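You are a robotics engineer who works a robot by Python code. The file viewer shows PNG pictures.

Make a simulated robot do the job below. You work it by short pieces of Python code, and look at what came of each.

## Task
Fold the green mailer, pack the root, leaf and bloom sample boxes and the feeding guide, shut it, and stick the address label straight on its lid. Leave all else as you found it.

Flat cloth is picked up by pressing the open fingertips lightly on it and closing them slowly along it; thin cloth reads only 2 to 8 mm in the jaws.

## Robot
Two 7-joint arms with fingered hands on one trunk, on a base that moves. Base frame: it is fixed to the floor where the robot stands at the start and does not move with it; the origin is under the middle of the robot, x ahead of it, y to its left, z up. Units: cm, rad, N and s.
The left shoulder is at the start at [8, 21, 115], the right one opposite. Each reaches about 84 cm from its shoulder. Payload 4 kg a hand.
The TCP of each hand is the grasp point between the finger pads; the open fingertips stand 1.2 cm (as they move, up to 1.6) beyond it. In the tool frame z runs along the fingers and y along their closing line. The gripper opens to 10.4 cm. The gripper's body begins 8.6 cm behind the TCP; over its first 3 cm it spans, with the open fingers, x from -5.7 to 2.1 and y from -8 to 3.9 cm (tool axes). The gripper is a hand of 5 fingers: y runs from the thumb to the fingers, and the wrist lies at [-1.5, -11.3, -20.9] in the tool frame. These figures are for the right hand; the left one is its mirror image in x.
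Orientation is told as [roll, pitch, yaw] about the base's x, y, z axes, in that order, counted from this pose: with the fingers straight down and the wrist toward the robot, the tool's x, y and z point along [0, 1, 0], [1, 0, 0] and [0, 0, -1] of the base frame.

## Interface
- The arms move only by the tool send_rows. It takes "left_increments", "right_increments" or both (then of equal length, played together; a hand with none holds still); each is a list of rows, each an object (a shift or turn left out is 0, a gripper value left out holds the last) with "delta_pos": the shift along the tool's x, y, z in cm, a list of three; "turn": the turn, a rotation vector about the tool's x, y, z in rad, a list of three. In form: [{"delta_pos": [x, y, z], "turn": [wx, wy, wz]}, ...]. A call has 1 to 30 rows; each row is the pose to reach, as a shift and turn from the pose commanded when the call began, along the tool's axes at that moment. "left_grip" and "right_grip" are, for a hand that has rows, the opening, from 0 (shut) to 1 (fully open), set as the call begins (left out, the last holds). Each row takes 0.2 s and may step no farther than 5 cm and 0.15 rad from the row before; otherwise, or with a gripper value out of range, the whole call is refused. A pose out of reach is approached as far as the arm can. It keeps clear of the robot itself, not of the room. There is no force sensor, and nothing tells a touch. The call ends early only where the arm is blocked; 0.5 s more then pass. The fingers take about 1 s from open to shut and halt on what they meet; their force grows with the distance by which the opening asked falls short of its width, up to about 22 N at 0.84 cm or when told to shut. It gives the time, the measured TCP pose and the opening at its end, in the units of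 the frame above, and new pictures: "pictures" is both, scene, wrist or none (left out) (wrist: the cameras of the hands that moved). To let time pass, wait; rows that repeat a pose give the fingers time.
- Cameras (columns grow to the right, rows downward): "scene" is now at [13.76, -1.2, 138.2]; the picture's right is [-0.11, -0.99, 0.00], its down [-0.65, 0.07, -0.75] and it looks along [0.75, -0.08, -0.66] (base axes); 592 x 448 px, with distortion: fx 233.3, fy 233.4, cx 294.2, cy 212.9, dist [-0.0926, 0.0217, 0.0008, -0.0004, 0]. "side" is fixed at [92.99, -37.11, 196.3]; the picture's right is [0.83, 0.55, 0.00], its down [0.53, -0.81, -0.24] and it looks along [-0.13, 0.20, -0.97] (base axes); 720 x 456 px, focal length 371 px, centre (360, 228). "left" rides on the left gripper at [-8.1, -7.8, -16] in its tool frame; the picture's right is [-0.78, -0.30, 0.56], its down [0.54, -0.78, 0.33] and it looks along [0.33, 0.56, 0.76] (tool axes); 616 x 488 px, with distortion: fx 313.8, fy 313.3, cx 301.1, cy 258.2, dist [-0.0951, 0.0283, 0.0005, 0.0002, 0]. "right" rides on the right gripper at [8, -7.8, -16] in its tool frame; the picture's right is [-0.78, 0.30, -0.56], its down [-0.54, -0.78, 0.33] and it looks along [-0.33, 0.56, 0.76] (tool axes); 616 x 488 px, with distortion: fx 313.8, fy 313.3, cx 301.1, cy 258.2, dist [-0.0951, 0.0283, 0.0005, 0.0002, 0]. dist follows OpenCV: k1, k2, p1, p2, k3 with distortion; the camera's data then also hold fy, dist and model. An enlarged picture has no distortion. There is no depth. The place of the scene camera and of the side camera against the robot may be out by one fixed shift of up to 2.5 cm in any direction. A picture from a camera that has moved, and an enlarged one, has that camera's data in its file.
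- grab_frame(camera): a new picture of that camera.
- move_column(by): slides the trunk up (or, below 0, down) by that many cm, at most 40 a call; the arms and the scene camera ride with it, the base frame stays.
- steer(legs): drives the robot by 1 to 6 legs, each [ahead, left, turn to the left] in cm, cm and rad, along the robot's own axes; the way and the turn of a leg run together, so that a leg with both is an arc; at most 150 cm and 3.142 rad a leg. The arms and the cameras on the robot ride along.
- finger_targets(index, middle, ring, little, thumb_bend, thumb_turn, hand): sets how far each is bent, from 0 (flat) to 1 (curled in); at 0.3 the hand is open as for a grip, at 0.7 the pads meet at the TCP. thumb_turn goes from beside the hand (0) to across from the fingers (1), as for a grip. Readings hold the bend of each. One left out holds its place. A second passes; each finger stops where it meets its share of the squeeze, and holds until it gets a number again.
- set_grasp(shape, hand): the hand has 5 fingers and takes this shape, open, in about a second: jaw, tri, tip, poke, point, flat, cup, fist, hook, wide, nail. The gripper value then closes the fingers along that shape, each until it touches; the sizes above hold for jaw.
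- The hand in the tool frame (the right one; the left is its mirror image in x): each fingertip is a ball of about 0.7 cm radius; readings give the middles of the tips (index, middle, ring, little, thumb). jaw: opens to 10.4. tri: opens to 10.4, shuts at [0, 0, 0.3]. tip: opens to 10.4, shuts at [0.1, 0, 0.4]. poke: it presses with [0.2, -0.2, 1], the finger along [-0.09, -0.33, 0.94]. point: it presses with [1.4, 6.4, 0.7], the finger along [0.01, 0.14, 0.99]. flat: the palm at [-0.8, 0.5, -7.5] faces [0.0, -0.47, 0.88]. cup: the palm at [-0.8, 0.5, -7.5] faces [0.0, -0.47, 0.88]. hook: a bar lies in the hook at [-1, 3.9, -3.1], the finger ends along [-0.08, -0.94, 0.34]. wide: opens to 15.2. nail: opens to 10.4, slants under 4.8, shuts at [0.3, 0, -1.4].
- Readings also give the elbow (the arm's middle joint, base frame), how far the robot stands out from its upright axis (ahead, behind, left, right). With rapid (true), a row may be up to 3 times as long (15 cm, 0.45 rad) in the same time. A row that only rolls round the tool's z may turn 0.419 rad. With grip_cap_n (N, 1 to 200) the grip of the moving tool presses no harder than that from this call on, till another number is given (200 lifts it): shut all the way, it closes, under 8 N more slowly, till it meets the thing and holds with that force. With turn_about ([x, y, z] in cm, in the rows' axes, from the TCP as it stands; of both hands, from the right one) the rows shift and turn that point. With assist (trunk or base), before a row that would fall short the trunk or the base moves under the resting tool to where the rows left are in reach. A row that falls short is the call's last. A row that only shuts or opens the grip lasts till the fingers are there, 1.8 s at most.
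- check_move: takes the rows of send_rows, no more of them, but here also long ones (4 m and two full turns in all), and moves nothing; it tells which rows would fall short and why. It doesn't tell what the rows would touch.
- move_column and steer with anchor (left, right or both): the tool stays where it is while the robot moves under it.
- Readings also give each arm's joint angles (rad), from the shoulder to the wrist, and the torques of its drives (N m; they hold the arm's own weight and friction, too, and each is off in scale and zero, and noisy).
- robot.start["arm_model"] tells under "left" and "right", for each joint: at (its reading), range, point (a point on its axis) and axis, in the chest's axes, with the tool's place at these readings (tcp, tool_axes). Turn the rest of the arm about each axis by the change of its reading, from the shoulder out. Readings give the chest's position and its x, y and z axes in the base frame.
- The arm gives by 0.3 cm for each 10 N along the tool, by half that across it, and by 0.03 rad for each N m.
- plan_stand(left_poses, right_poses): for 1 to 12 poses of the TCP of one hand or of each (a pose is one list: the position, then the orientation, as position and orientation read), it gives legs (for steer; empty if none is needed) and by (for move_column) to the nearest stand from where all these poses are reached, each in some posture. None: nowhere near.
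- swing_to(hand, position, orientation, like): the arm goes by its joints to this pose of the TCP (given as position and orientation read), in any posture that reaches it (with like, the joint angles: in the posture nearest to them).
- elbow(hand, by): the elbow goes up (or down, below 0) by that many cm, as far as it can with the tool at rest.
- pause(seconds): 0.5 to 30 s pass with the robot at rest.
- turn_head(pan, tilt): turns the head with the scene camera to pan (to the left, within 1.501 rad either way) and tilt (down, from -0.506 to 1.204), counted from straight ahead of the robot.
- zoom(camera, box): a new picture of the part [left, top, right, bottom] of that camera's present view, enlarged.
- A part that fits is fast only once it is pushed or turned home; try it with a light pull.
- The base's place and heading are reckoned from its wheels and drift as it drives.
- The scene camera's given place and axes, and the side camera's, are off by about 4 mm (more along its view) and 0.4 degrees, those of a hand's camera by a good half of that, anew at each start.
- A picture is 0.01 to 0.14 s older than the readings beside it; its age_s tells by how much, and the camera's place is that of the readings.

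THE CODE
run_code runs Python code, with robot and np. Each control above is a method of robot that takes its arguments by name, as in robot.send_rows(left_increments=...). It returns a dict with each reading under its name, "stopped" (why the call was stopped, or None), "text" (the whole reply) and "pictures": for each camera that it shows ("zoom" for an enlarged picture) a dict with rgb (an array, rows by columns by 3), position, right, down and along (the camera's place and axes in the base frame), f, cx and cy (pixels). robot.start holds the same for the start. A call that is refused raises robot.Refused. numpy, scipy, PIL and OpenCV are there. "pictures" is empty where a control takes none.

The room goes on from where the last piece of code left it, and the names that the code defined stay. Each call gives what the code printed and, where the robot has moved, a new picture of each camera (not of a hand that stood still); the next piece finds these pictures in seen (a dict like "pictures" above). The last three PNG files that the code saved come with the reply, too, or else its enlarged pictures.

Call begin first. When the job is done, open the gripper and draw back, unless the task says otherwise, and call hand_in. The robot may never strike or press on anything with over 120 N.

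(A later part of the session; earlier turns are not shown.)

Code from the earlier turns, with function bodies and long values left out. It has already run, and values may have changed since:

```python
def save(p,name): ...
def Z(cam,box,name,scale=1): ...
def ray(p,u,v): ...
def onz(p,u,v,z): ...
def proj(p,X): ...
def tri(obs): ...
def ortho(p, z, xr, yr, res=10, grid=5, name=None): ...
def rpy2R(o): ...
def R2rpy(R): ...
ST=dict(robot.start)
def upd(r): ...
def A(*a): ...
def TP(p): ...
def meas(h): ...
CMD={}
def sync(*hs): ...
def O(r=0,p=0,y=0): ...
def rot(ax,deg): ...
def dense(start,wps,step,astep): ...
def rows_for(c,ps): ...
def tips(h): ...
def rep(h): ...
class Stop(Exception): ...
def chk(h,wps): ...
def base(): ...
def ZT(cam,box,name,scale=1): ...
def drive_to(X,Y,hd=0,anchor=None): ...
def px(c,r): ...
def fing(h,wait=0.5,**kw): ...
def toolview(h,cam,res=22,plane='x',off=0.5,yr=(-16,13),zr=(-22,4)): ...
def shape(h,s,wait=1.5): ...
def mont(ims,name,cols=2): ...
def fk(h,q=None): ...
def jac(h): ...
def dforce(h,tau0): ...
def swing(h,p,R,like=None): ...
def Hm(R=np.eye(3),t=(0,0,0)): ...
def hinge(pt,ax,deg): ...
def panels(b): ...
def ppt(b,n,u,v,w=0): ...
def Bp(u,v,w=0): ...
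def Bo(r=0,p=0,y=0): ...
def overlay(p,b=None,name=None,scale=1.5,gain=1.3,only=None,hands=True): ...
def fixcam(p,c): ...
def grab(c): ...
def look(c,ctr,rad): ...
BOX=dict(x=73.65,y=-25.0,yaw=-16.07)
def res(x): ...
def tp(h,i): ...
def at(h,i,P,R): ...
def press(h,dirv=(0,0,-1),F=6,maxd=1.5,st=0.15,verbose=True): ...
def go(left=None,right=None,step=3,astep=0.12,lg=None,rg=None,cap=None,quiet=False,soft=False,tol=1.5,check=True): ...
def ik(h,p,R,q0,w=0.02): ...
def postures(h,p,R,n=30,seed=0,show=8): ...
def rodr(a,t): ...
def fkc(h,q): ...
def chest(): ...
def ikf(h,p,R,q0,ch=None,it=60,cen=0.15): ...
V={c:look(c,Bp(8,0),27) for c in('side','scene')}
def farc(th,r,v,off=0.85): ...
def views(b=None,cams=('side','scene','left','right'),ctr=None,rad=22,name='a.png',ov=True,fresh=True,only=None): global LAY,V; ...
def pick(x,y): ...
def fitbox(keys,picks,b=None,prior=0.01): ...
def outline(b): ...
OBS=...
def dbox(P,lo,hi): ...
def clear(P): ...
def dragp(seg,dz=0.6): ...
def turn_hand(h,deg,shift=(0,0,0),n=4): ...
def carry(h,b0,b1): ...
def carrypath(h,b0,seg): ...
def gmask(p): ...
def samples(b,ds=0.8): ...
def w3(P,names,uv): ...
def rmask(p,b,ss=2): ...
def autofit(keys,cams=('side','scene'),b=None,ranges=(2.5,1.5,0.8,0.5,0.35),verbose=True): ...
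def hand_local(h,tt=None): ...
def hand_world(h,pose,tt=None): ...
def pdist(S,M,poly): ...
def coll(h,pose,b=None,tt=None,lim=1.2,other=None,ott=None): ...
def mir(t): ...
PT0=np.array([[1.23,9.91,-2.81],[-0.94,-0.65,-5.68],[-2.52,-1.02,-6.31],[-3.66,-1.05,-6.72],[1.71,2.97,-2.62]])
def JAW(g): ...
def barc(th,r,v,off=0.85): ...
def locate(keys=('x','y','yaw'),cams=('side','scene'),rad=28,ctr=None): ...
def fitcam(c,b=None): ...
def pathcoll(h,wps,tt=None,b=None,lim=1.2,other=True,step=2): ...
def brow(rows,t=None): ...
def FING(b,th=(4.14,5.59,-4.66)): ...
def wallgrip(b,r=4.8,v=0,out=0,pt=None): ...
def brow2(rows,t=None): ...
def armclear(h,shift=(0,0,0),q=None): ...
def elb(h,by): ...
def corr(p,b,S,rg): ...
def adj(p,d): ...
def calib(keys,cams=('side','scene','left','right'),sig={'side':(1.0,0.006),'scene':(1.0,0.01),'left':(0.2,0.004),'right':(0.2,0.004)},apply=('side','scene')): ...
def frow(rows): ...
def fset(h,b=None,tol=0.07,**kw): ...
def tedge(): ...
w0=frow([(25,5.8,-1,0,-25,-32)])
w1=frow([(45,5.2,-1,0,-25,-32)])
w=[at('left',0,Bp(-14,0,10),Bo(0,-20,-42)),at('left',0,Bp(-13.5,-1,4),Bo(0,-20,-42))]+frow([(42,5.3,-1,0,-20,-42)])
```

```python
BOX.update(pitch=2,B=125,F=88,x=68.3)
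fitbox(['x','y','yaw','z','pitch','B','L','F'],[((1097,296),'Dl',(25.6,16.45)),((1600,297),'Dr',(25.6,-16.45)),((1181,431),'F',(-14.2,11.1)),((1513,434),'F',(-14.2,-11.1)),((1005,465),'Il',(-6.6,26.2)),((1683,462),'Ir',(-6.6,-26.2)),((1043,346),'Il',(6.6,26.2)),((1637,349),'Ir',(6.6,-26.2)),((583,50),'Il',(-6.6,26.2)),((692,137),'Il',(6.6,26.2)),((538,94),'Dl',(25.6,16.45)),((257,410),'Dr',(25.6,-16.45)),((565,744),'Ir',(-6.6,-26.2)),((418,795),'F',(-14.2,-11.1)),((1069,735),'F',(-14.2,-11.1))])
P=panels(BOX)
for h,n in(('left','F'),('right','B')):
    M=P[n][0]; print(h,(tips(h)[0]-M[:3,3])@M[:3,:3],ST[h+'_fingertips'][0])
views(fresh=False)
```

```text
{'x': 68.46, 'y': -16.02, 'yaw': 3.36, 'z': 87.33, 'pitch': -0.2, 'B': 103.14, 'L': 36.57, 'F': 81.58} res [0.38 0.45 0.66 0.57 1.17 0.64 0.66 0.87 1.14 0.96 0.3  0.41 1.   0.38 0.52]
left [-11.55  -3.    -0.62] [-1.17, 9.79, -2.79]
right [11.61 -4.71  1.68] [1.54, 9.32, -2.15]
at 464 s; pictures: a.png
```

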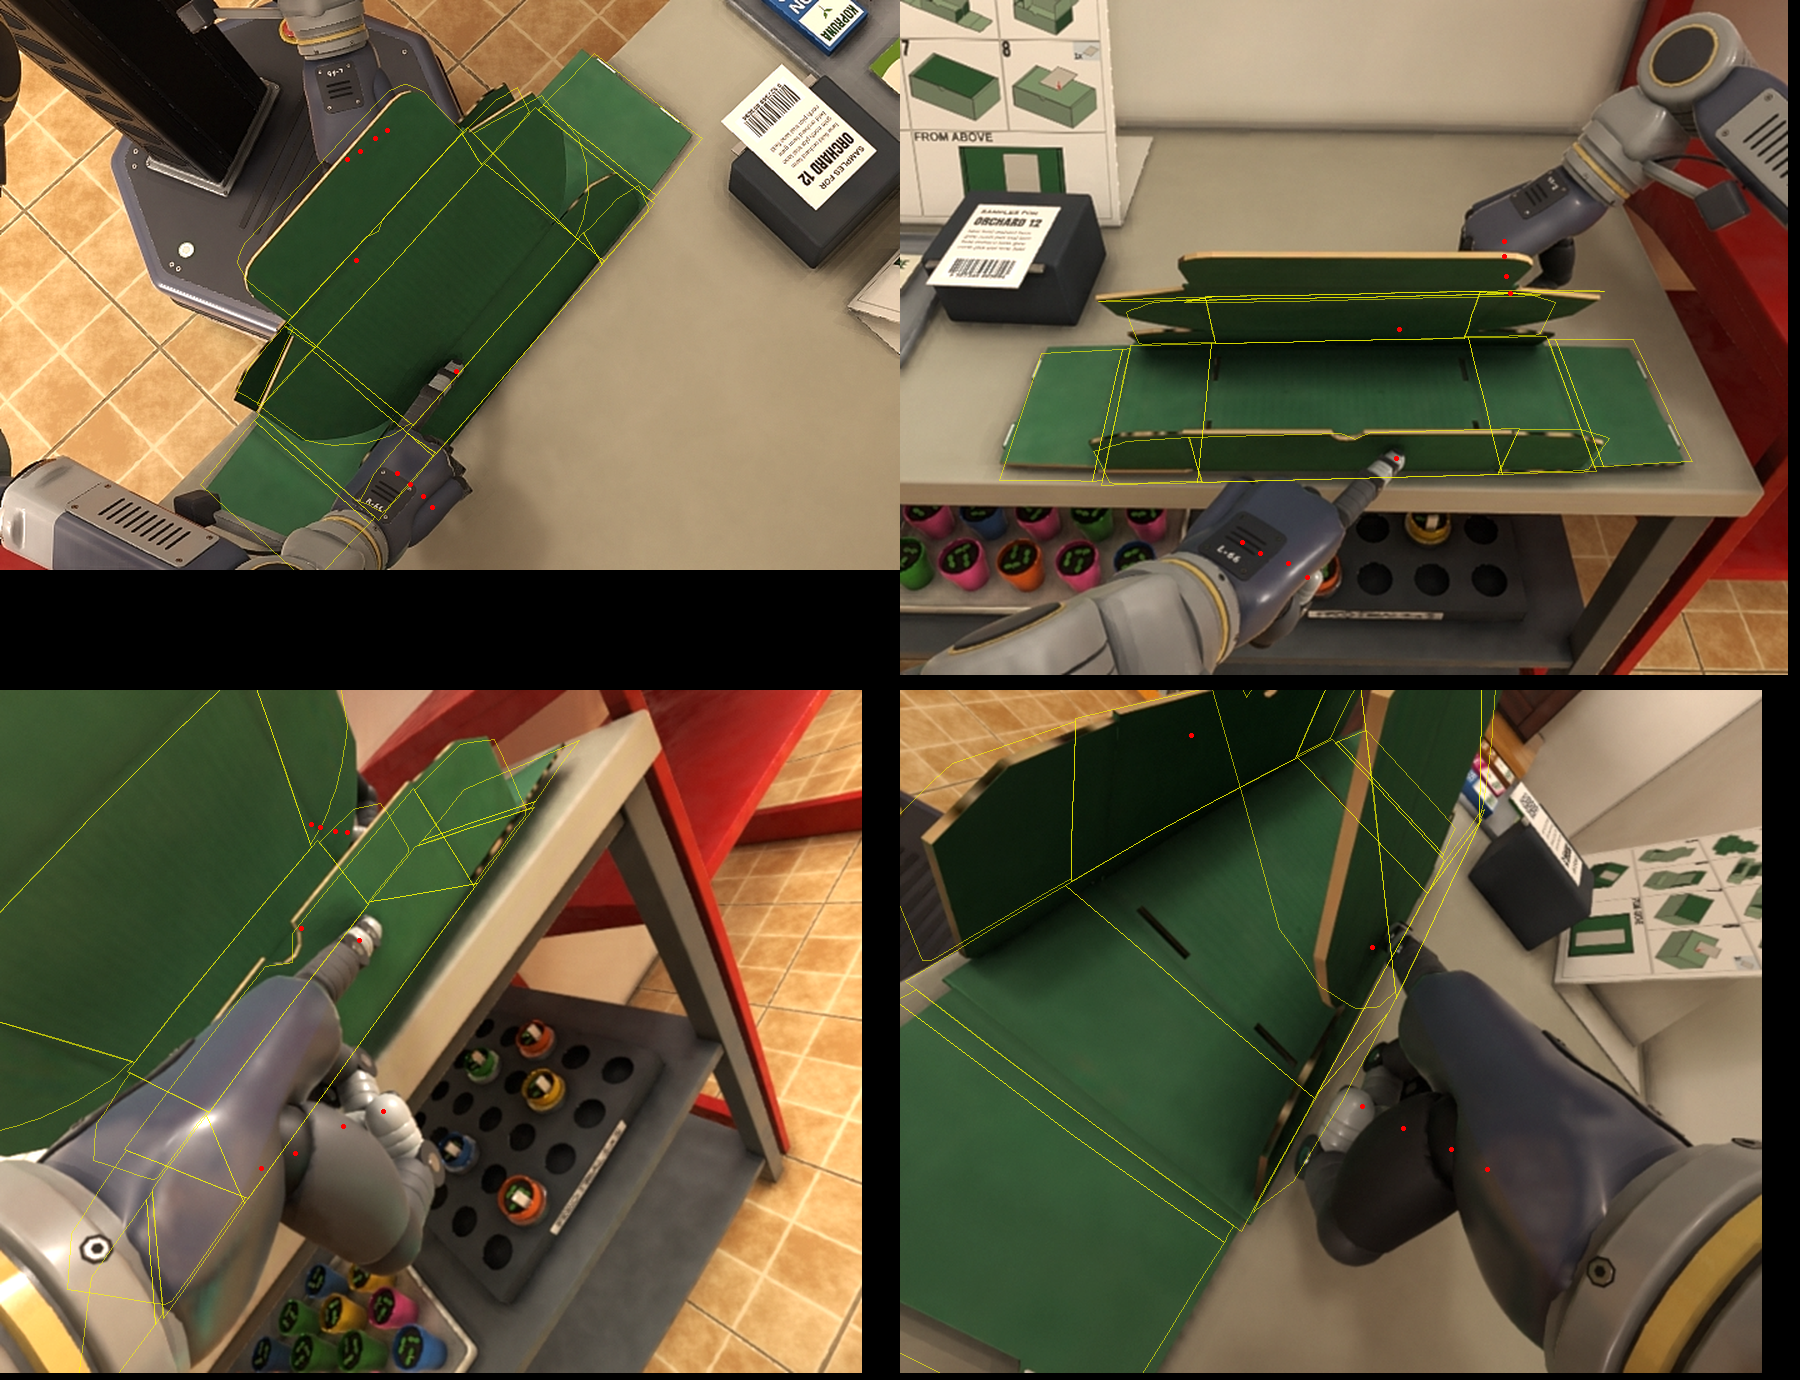

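```python
upd(robot.pause(seconds=2)); print(ST['right_fingertips'][0],ST['left_fingertips'][0],tips('right')[0],tips('left')[0])
BOX.update(x=69.3,y=-15.9,yaw=0.5,z=86.9,pitch=2,B=128,L=0,F=82)
views(rad=24,ctr=Bp(0,0,8))
```

```text
[0.38, 9.4, -2.56] [-0.62, 9.98, -2.88] [ 74.5  -20.3   91.43] [ 60.58 -19.23  91.63]
at 472 s; pictures: scene, right, side, a.png
```

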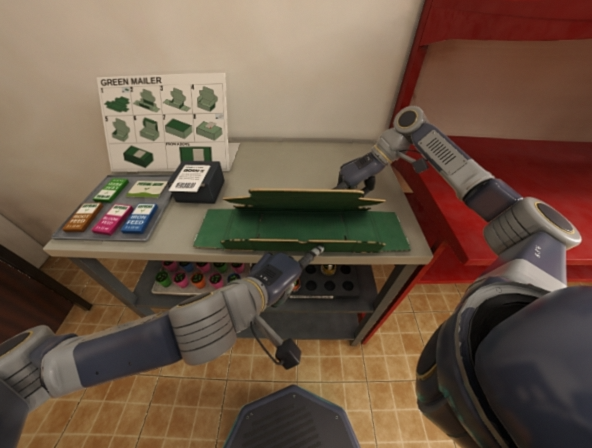

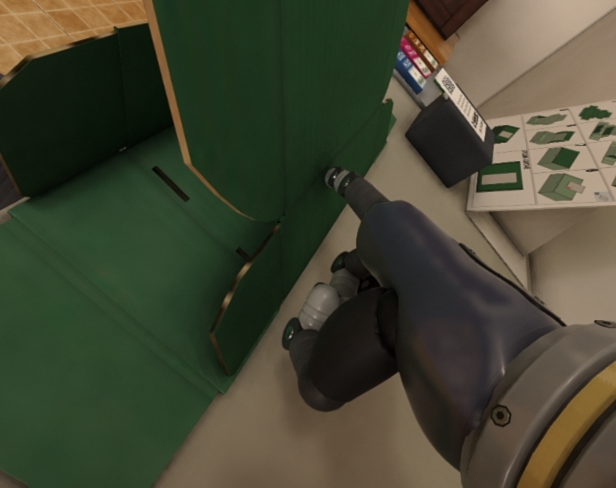

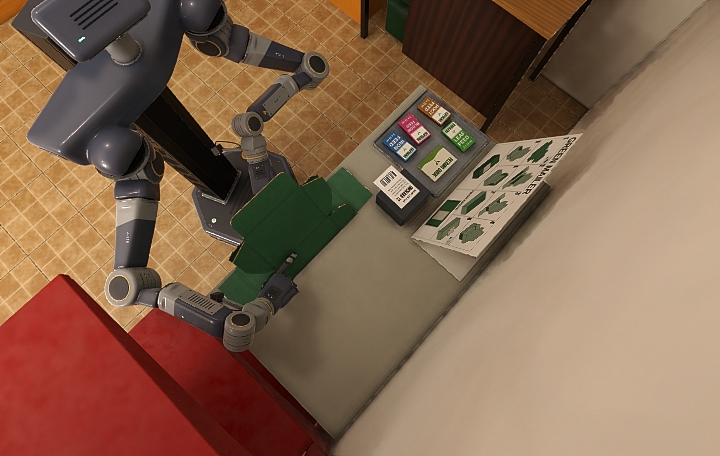

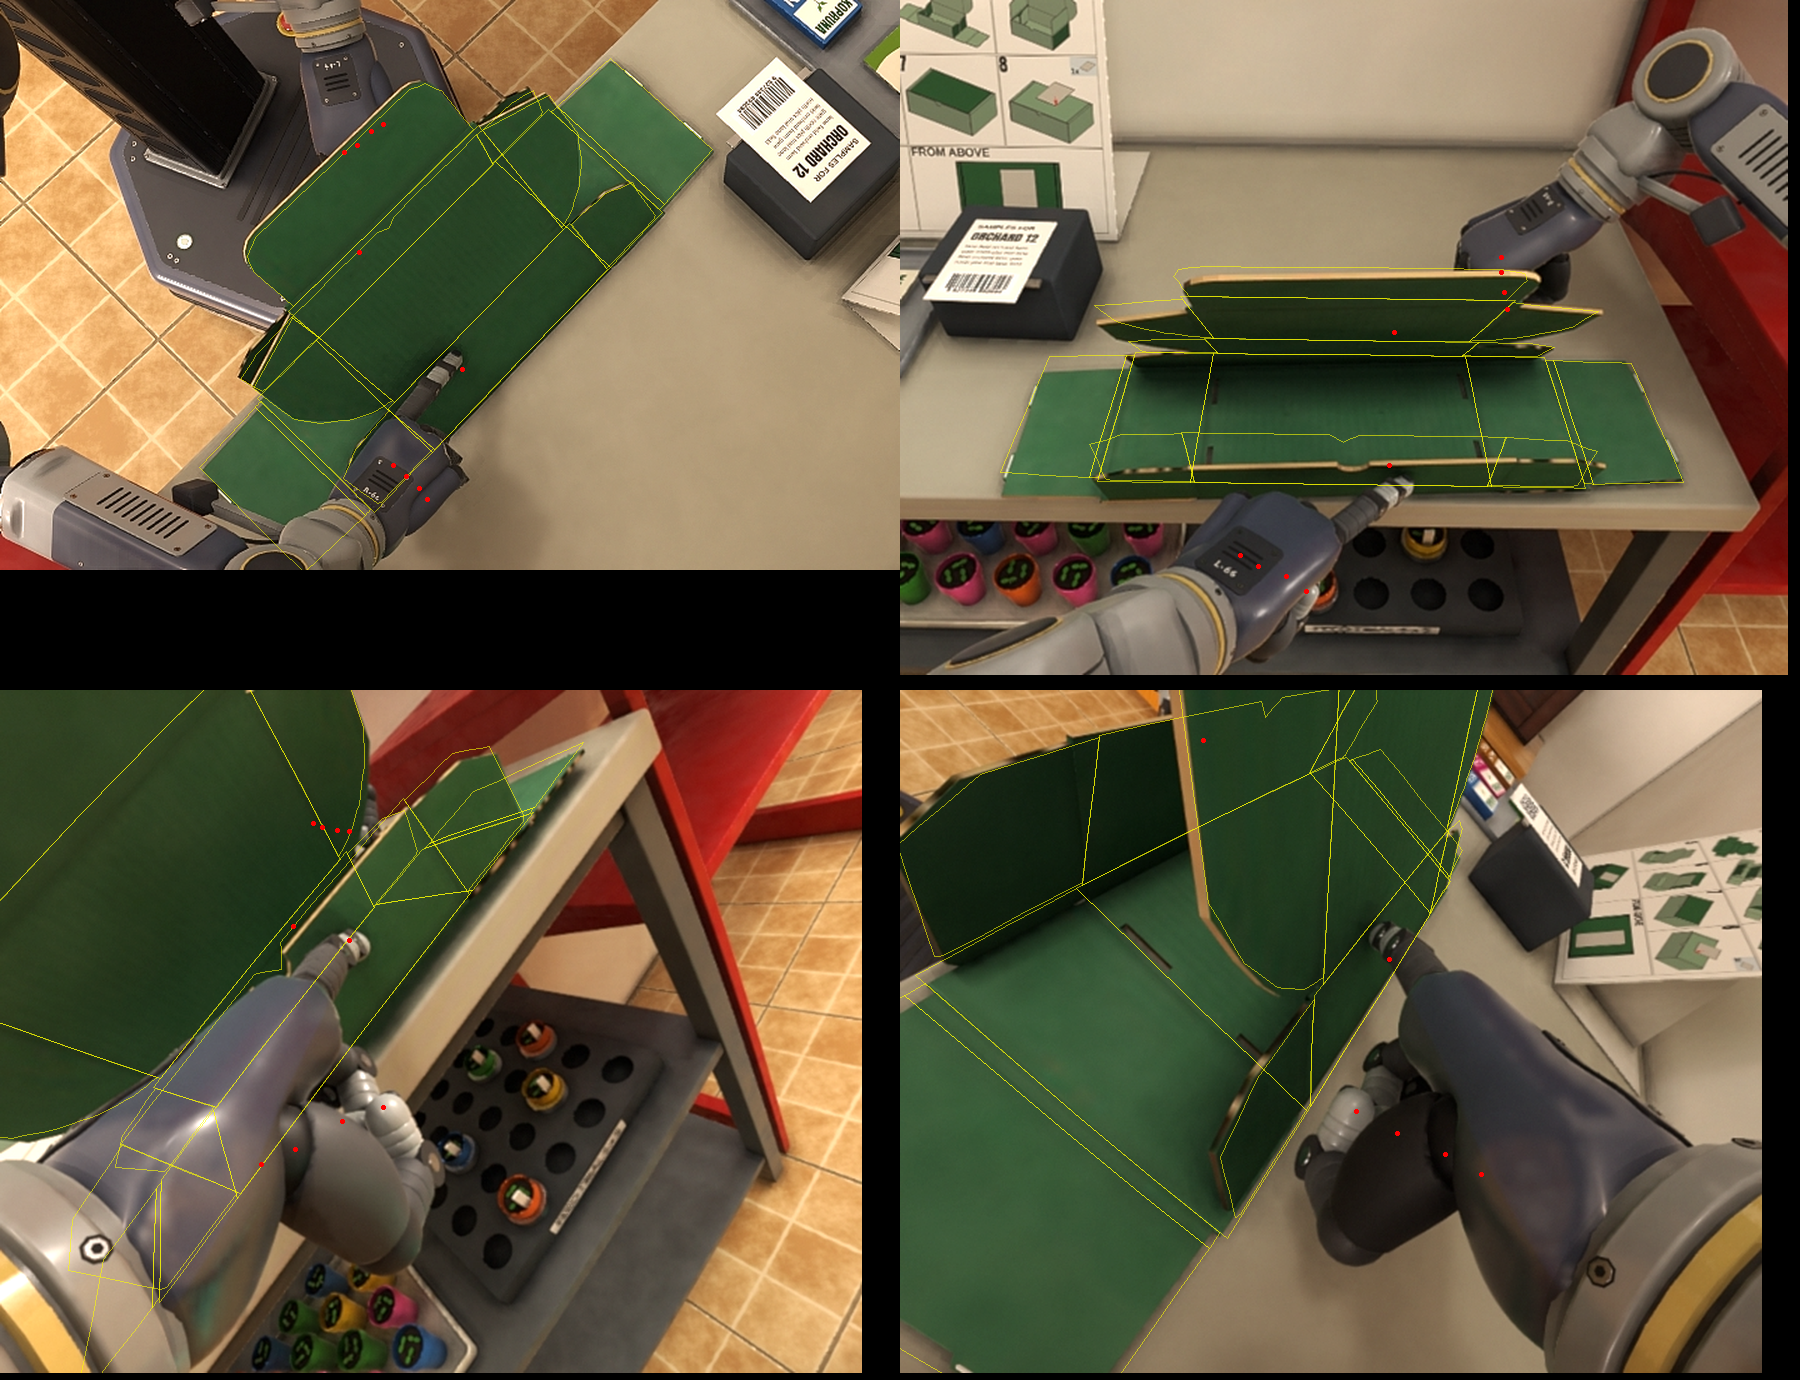

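```python
BOX.update(x=69.2,y=-15.9,yaw=0.5,z=86.3,pitch=0)
go(right=brow2([(128,5.4,-4,0,6,103),(141,5.4,-4,0,13,101)]),step=0.5,astep=0.05)
V['side']=look('side',Bp(0,0,8),24); V['scene']=look('scene',Bp(0,0,8),24); V['right']=grab('right'); V['left']=grab('left')
go(right=brow2([(125,5.6,-4,0,6,103),(105,5.6,-4,0,-2,103),(85,5.6,-4,0,-6,102),(72,5.8,-4,0,-8,100)]),left=[at('left',0,tips('left')[0]+A(-d,0,-0.2*d),CMD['left'][1]) for d in(0.5,4)],step=0.5,astep=0.05)
BOX.update(B=140,F=85); views(fresh=False,name='a.png')
BOX.update(B=93,F=60); locate(('x','y','yaw','B','L','F'),cams=('side','scene','left','right'))
views(rad=24,ctr=Bp(0,0,8),name='b.png')
```

```text
right pos [ 76.2  -29.67  89.96] rpy [  0.1  12.5 101. ] err [0.07 0.04 0.11] aerr 0.7 gap 8.26 elbow [ 54. -52. 108.] q [ 1.09  1.53 -1.38  1.23  1.87 -1.59 -1.21]
left pos [ 49.86 -14.    84.94] rpy [  0.1 -17.9 -32.5] err [ 0.19  0.09 -0.05] aerr 0.2 gap 8.55 elbow [33. 25. 92.] q [ 0.33  0.91 -1.68  2.18  0.24 -1.2   0.87]
right pos [ 82.07 -28.82  87.43] rpy [  0.1  -7.7 100.8] err [0.01 0.03 0.04] aerr 0.5 gap 8.67 elbow [ 57. -48. 104.] q [ 0.94  1.4  -1.26  0.71  2.   -1.66 -1.57]
{'x': 68.86, 'y': -15.3, 'yaw': 4.77, 'B': 110.33, 'L': -2.26, 'F': 59.02} n [203, 280, 90, 50] med 0.09
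at 483 s; pictures: scene, right, left, side, a.png, b.png
```

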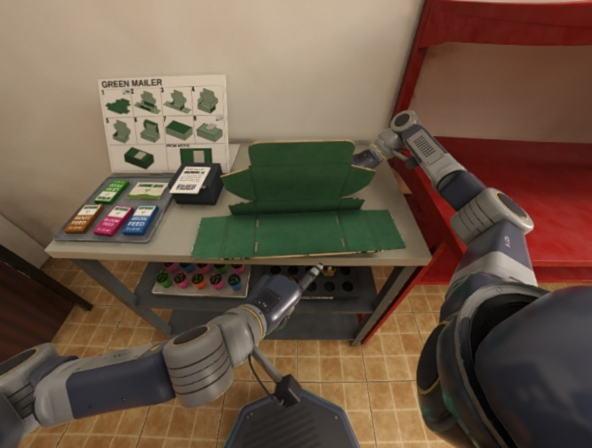

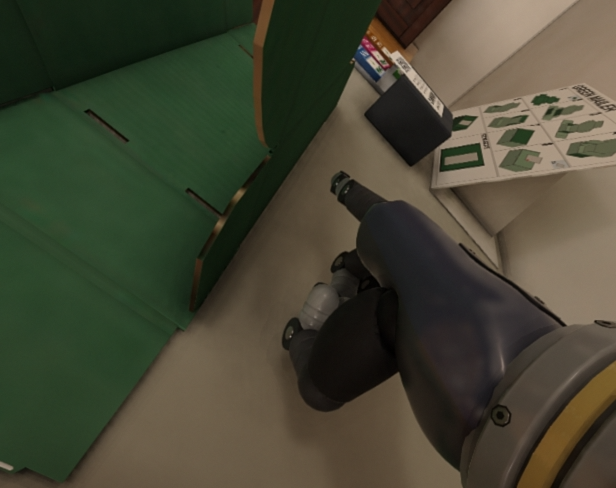

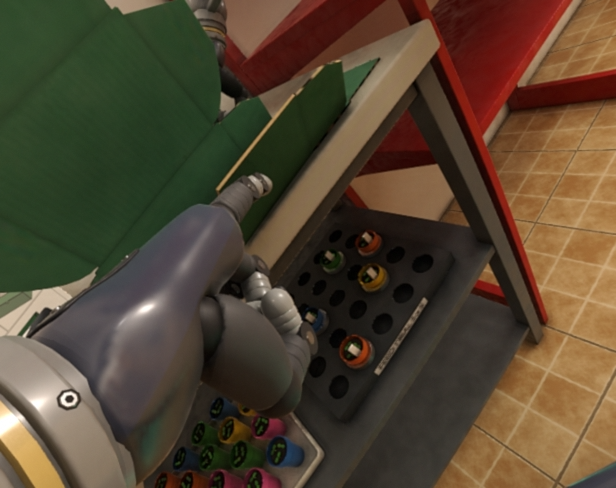

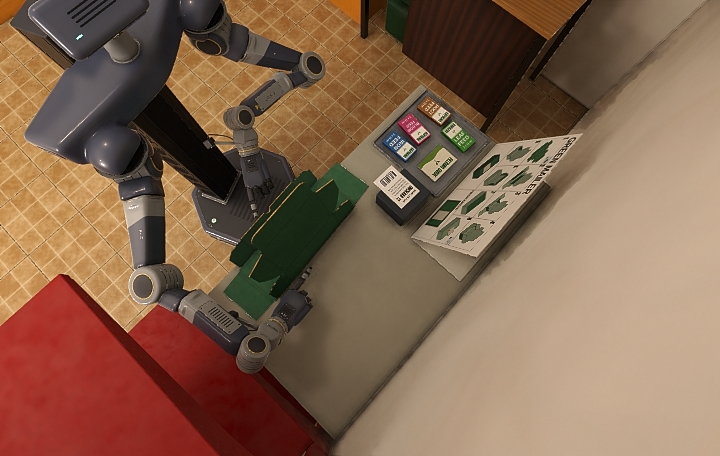

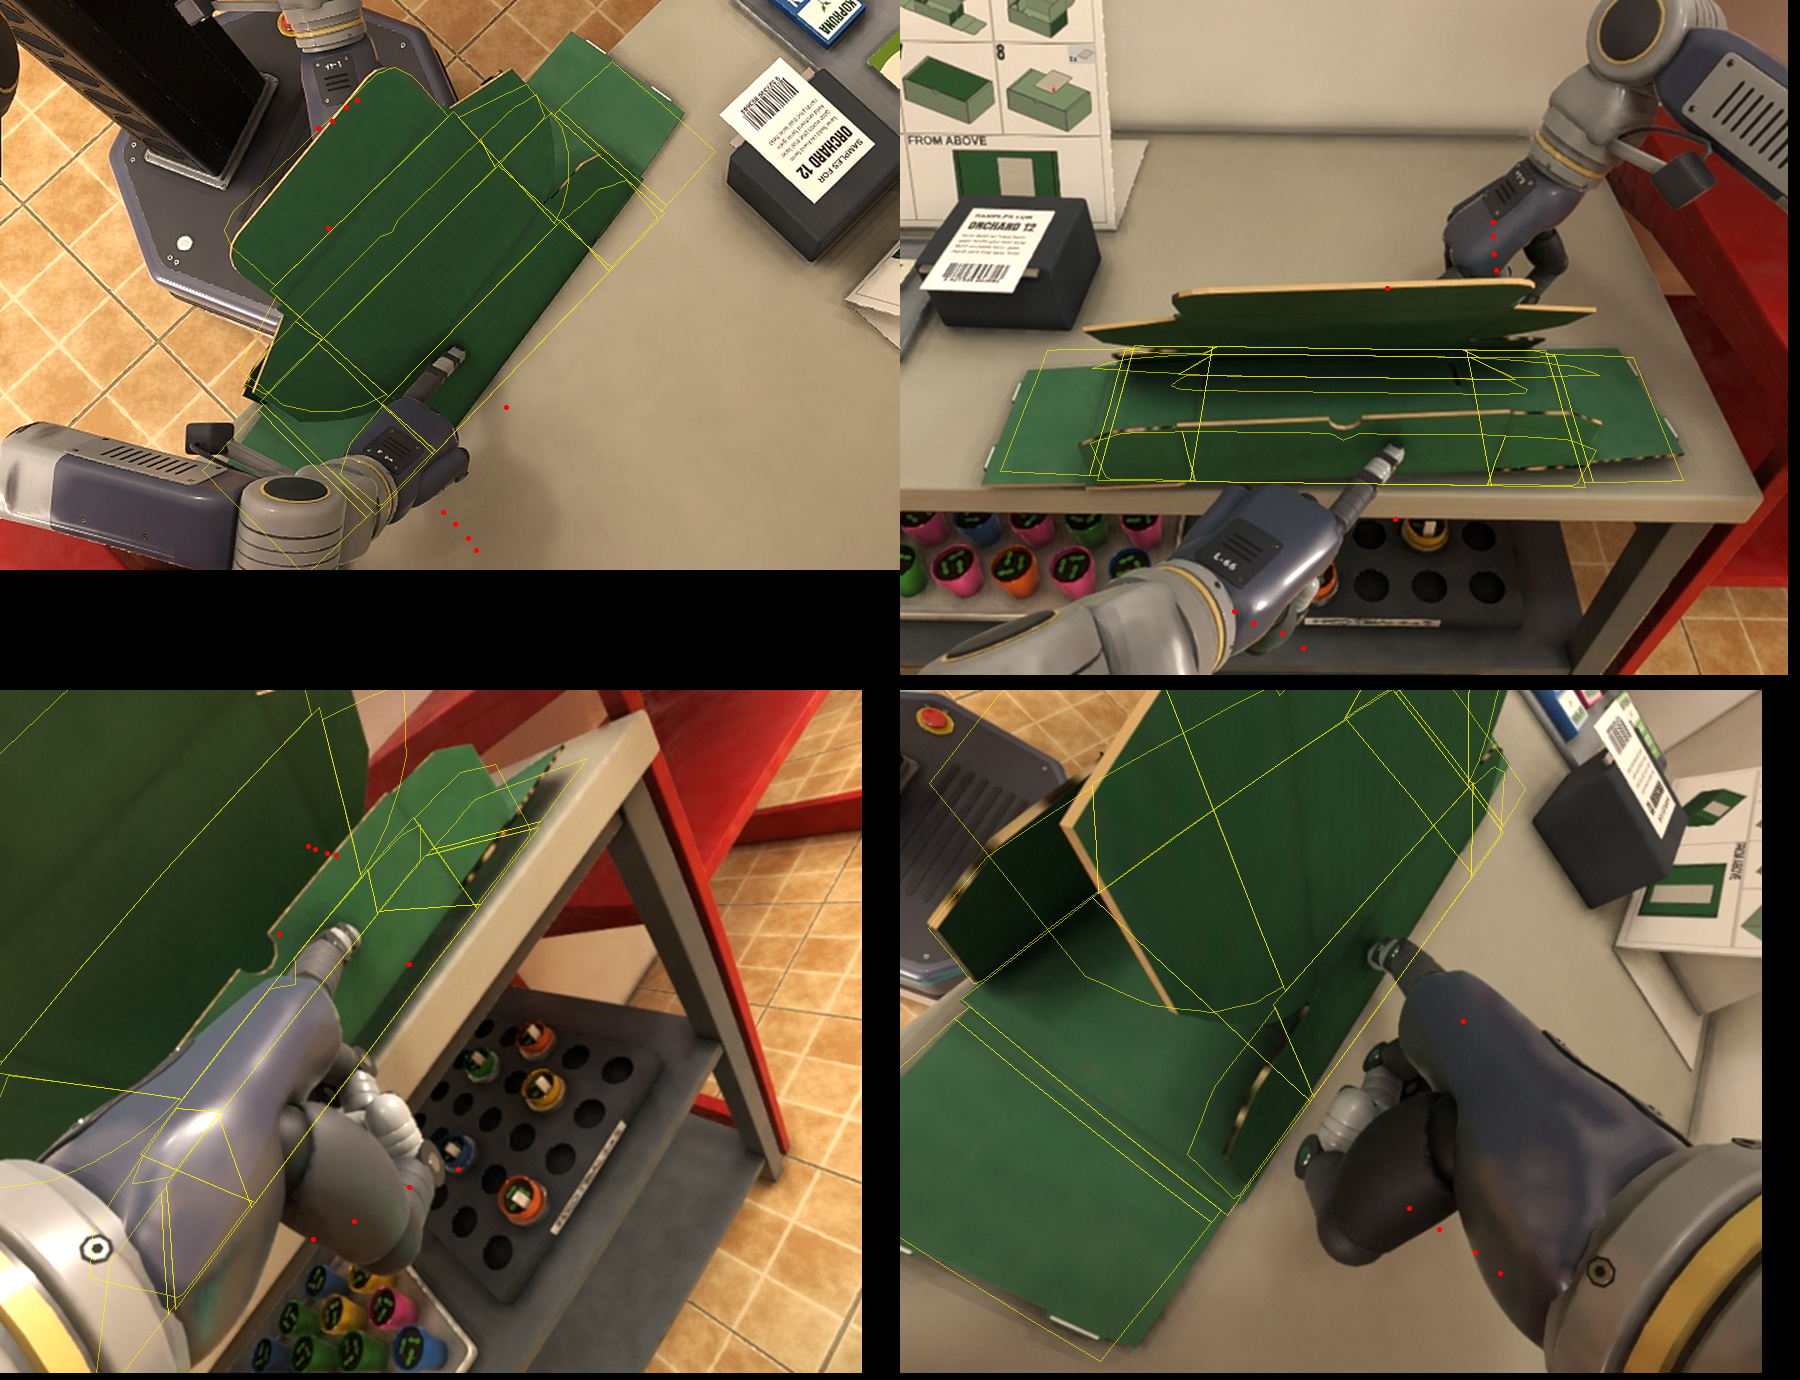

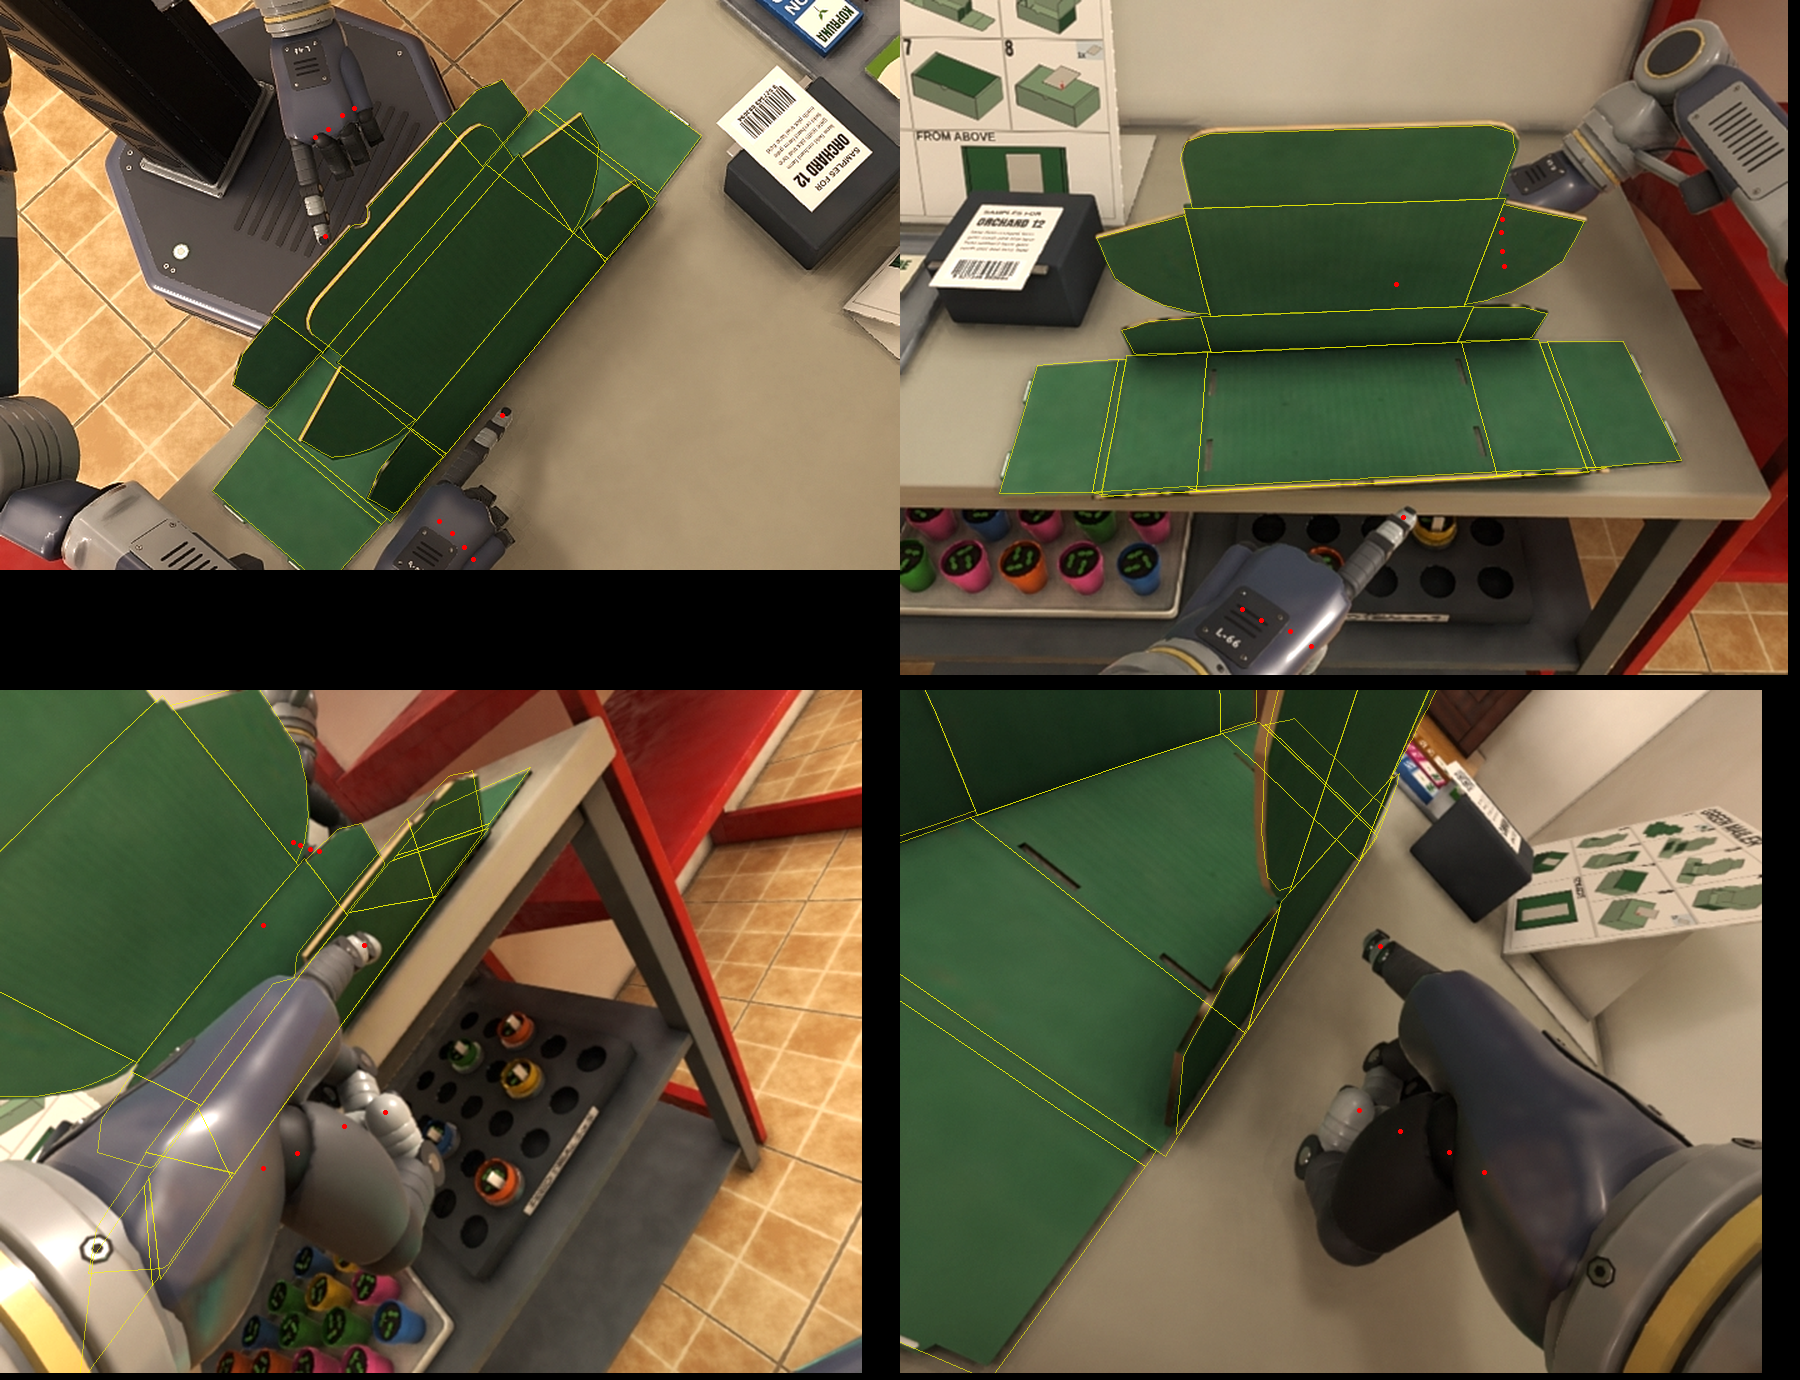

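```python
BOX.update(x=68.9,y=-15.4,yaw=4.6,L=-1)
go(left=[at('left',0,Bp(-15,2,6),Bo(0,-18,-40)),(Bp(-16,8,13),Bo(0,-8,-45))])
shape('left','jaw',1.0); go(left=CMD['left'],lg=0.12,quiet=True); upd(robot.pause(seconds=1))
Rl=Bo(0,-3,-45)
w=[(Bp(-8,3,10),Rl),(Bp(-5,2,7.5),Rl),(Bp(-3,2,2.5),Rl),(Bp(-3,2,1.7),Rl)]; pathcoll('left',w,lim=1.0)
def birow(rows): return [at('right',PT0[0],barc(th,r_,v,off=-0.85),Bo(rl,pt,yw)) for th,r_,v,rl,pt,yw in rows]
for yw in(45,55,65):
  for pt in (-10,0):
    rows=[(125,5.3,-7,0,pt,yw),(110,5.3,-7,0,pt,yw),(70,5.3,-7,0,pt,yw)]
    print(yw,pt,[coll('right',ps,dict(BOX,B=min(110,r[0])),other=w[-1]) for r,ps in zip(rows,birow(rows))])
```

```text
left pos [52.46 -8.73 99.16] rpy [  0.1  -8.1 -40.5] err [ 0.15 -0.02 -0.14] aerr 0.2 gap 8.58 elbow [ 37.  29. 106.] q [ 0.33  1.49 -1.13  2.04  1.26 -1.33  0.57]
  9 [ 65.08 -13.7   90.47] L-palm 1.0
  10 [ 65.75 -13.65  88.8 ] L-palm 0.9
  11 [ 65.75 -13.65  88.  ] base-thumbT 0.5; base-middle2 0.9; TABLE-thumbT 0.7
45 -10 ['Sr-middle2 1.0; TABLE-middle2 1.2', 'B-indexT 0.1; B-index2 0.3; L-index2 0.4', 'B-indexT 0.0; B-index2 0.7']
45 0 ['', 'B-indexT 0.1; B-index2 0.1; L-index2 0.1; Dr-palm 0.1', 'B-indexT 0.0; B-index2 0.7; L-index2 1.1']
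55 -10 ['EBr-little1 1.2; Sr-middle2 1.0; TABLE-middle2 1.2', 'B-indexT 0.1; B-index2 0.2; L-index2 0.2; EBr-little1 0.0; Dr-palm 0.6', 'B-indexT 0.0; B-index2 0.6; L-index2 1.1; EBr-little1 0.4']
55 0 ['EBr-little1 0.9; Dr-palm 0.1', 'B-indexT 0.1; B-index2 -0.1; L-index2 -0.1; EBr-little1 0.2; Dr-palm -0.9', 'B-indexT 0.0; B-index2 0.6; L-index2 1.0; EBr-little1 1.0']
65 -10 ['EBr-little1 -0.5; Dr-palm 1.0; Sr-middle2 1.0; Jr-thumb2 1.0; Ir-thumb2 1.1; TABLE-middle2 1.2', 'B-indexT 0.1; B-index2 -0.1; L-index2 -0.0; EBr-little2 -0.9; Dr-palm -0.2', 'B-indexT 0.0; B-index2 0.5; L-index2 1.0; EBr-little1 -0.6']
65 0 ['B-index2 1.1; L-index2 1.2; EBr-little1 -0.7; Dr-palm -0.3', 'B-indexT 0.1; B-index2 -0.2; L-index2 -0.2; EBr-ring1 -0.7; Dr-palm -1.3', 'B-indexT 0.0; B-index2 0.5; L-index2 0.9; EBr-ring1 0.0; Dr-little1 0.8']
at 491 s; pictures: scene, left, side
```

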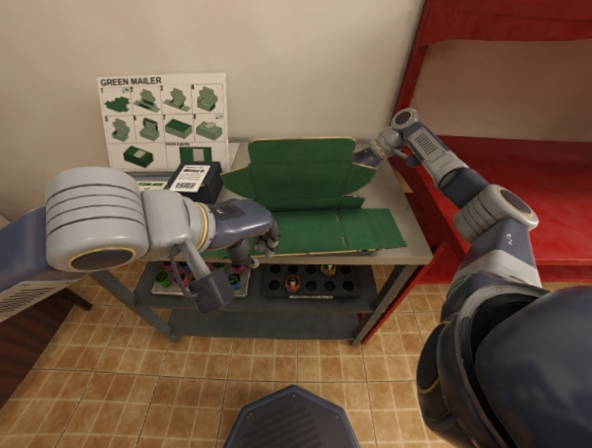

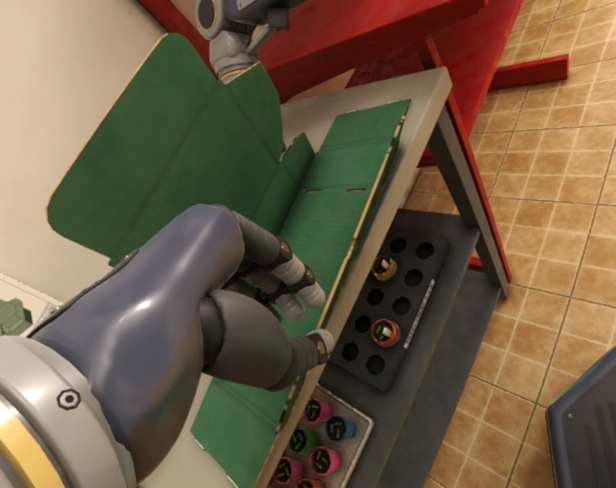

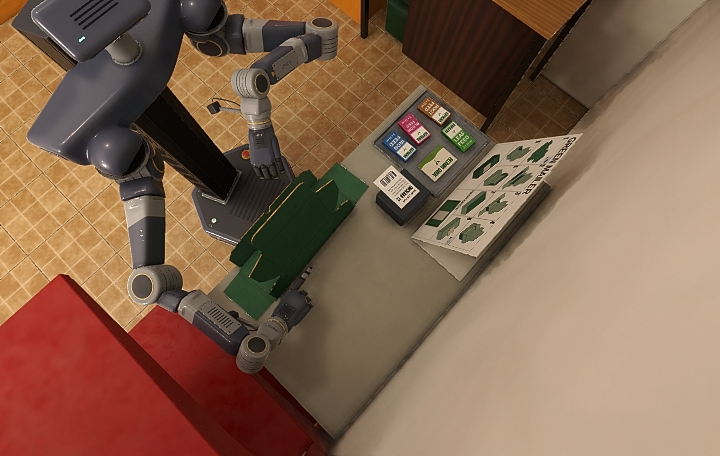

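```python
go(left=w,step=2); press('left',F=10)
wr=[at('right',0,Bp(10.5,-12,6.5),Bo(0,-10,90)),at('right',0,Bp(9,-21,8),Bo(0,-12,83)),at('right',0,Bp(-1,-22,9),Bo(0,-12,62)),at('right',0,Bp(0.5,-12,7),Bo(0,-8,44))]+birow([(125,5.3,-7,0,-8,42)])
pathcoll('right',wr,lim=1.0)
go(right=wr[:2],step=2); print(armclear('right'))
go(right=wr[2:],step=2); print(armclear('right'))
go(right=birow([(110,5.3,-7,0,-8,42),(95,5.3,-7,0,-8,42),(80,5.3,-7,0,-8,42)]),step=0.5)
BOX['B']=80; locate(('B',),cams=('side','scene','left'))
go(right=birow([(95,5.3,-7,0,-8,42),(120,5.3,-7,0,-8,42)]),step=0.7)
BOX['B']=95; locate(('x','y','yaw','B','L'),cams=('side','scene','left','right'))
views(rad=24,ctr=Bp(0,0,8))
```

```text
left pos [ 66.   -13.5   87.99] rpy [  0.1  -3.1 -40.4] err [ 0.25  0.15 -0.01] aerr 0.1 gap 1.21 elbow [ 42.  21. 102.] q [ 0.02  1.34 -1.35  1.44  1.11 -1.07  0.3 ]
left press [(0.15, -0.3), (0.3, 0.6), (0.45, 2.2), (0.6, 3.5), (0.75, 3.9), (0.9, 6.5), (1.05, 9.8), (1.2, 11.7)] tips z [87.29 87.32 87.58 88.89 87.2 ]
right pos [ 80.45 -44.59  89.82] rpy [ -0.2 -11.7  87.9] err [0.05 0.11 0.21] aerr 0.5 gap 8.68 elbow [ 52. -53. 105.] q [ 1.18  1.45 -1.23  0.55  2.06 -1.79 -1.68]
{}
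right pos [ 67.49 -29.78  86.02] rpy [ 0.1 -7.9 46.8] err [ 0.05 -0.    0.03] aerr 0.3 gap 8.8 elbow [ 37. -49.  86.] q [ 1.62  0.71 -1.1   2.02  1.16 -1.49 -0.41]
{'shelf': 5.9}
right pos [ 71.25 -29.39  87.56] rpy [ 0.1 -7.9 47. ] err [0.01 0.08 0.05] aerr 0.4 gap 9.2 elbow [ 41. -51.  88.] q [ 1.47  0.82 -1.03  1.89  1.19 -1.46 -0.37]
{'B': 78.88} n [216, 203, 54] med 0.10
right pos [ 67.77 -29.79  86.22] rpy [ 0.2 -8.  46.8] err [-0.01 -0.03 -0.08] aerr 0.3 gap 8.56 elbow [ 37. -49.  86.] q [ 1.6   0.71 -1.08  2.01  1.16 -1.5  -0.4 ]
{'x': 68.85, 'y': -15.35, 'yaw': 4.66, 'B': 94.58, 'L': -0.58} n [182, 169, 61, 40] med 0.06
at 509 s; pictures: scene, right, left, side, a.png
```

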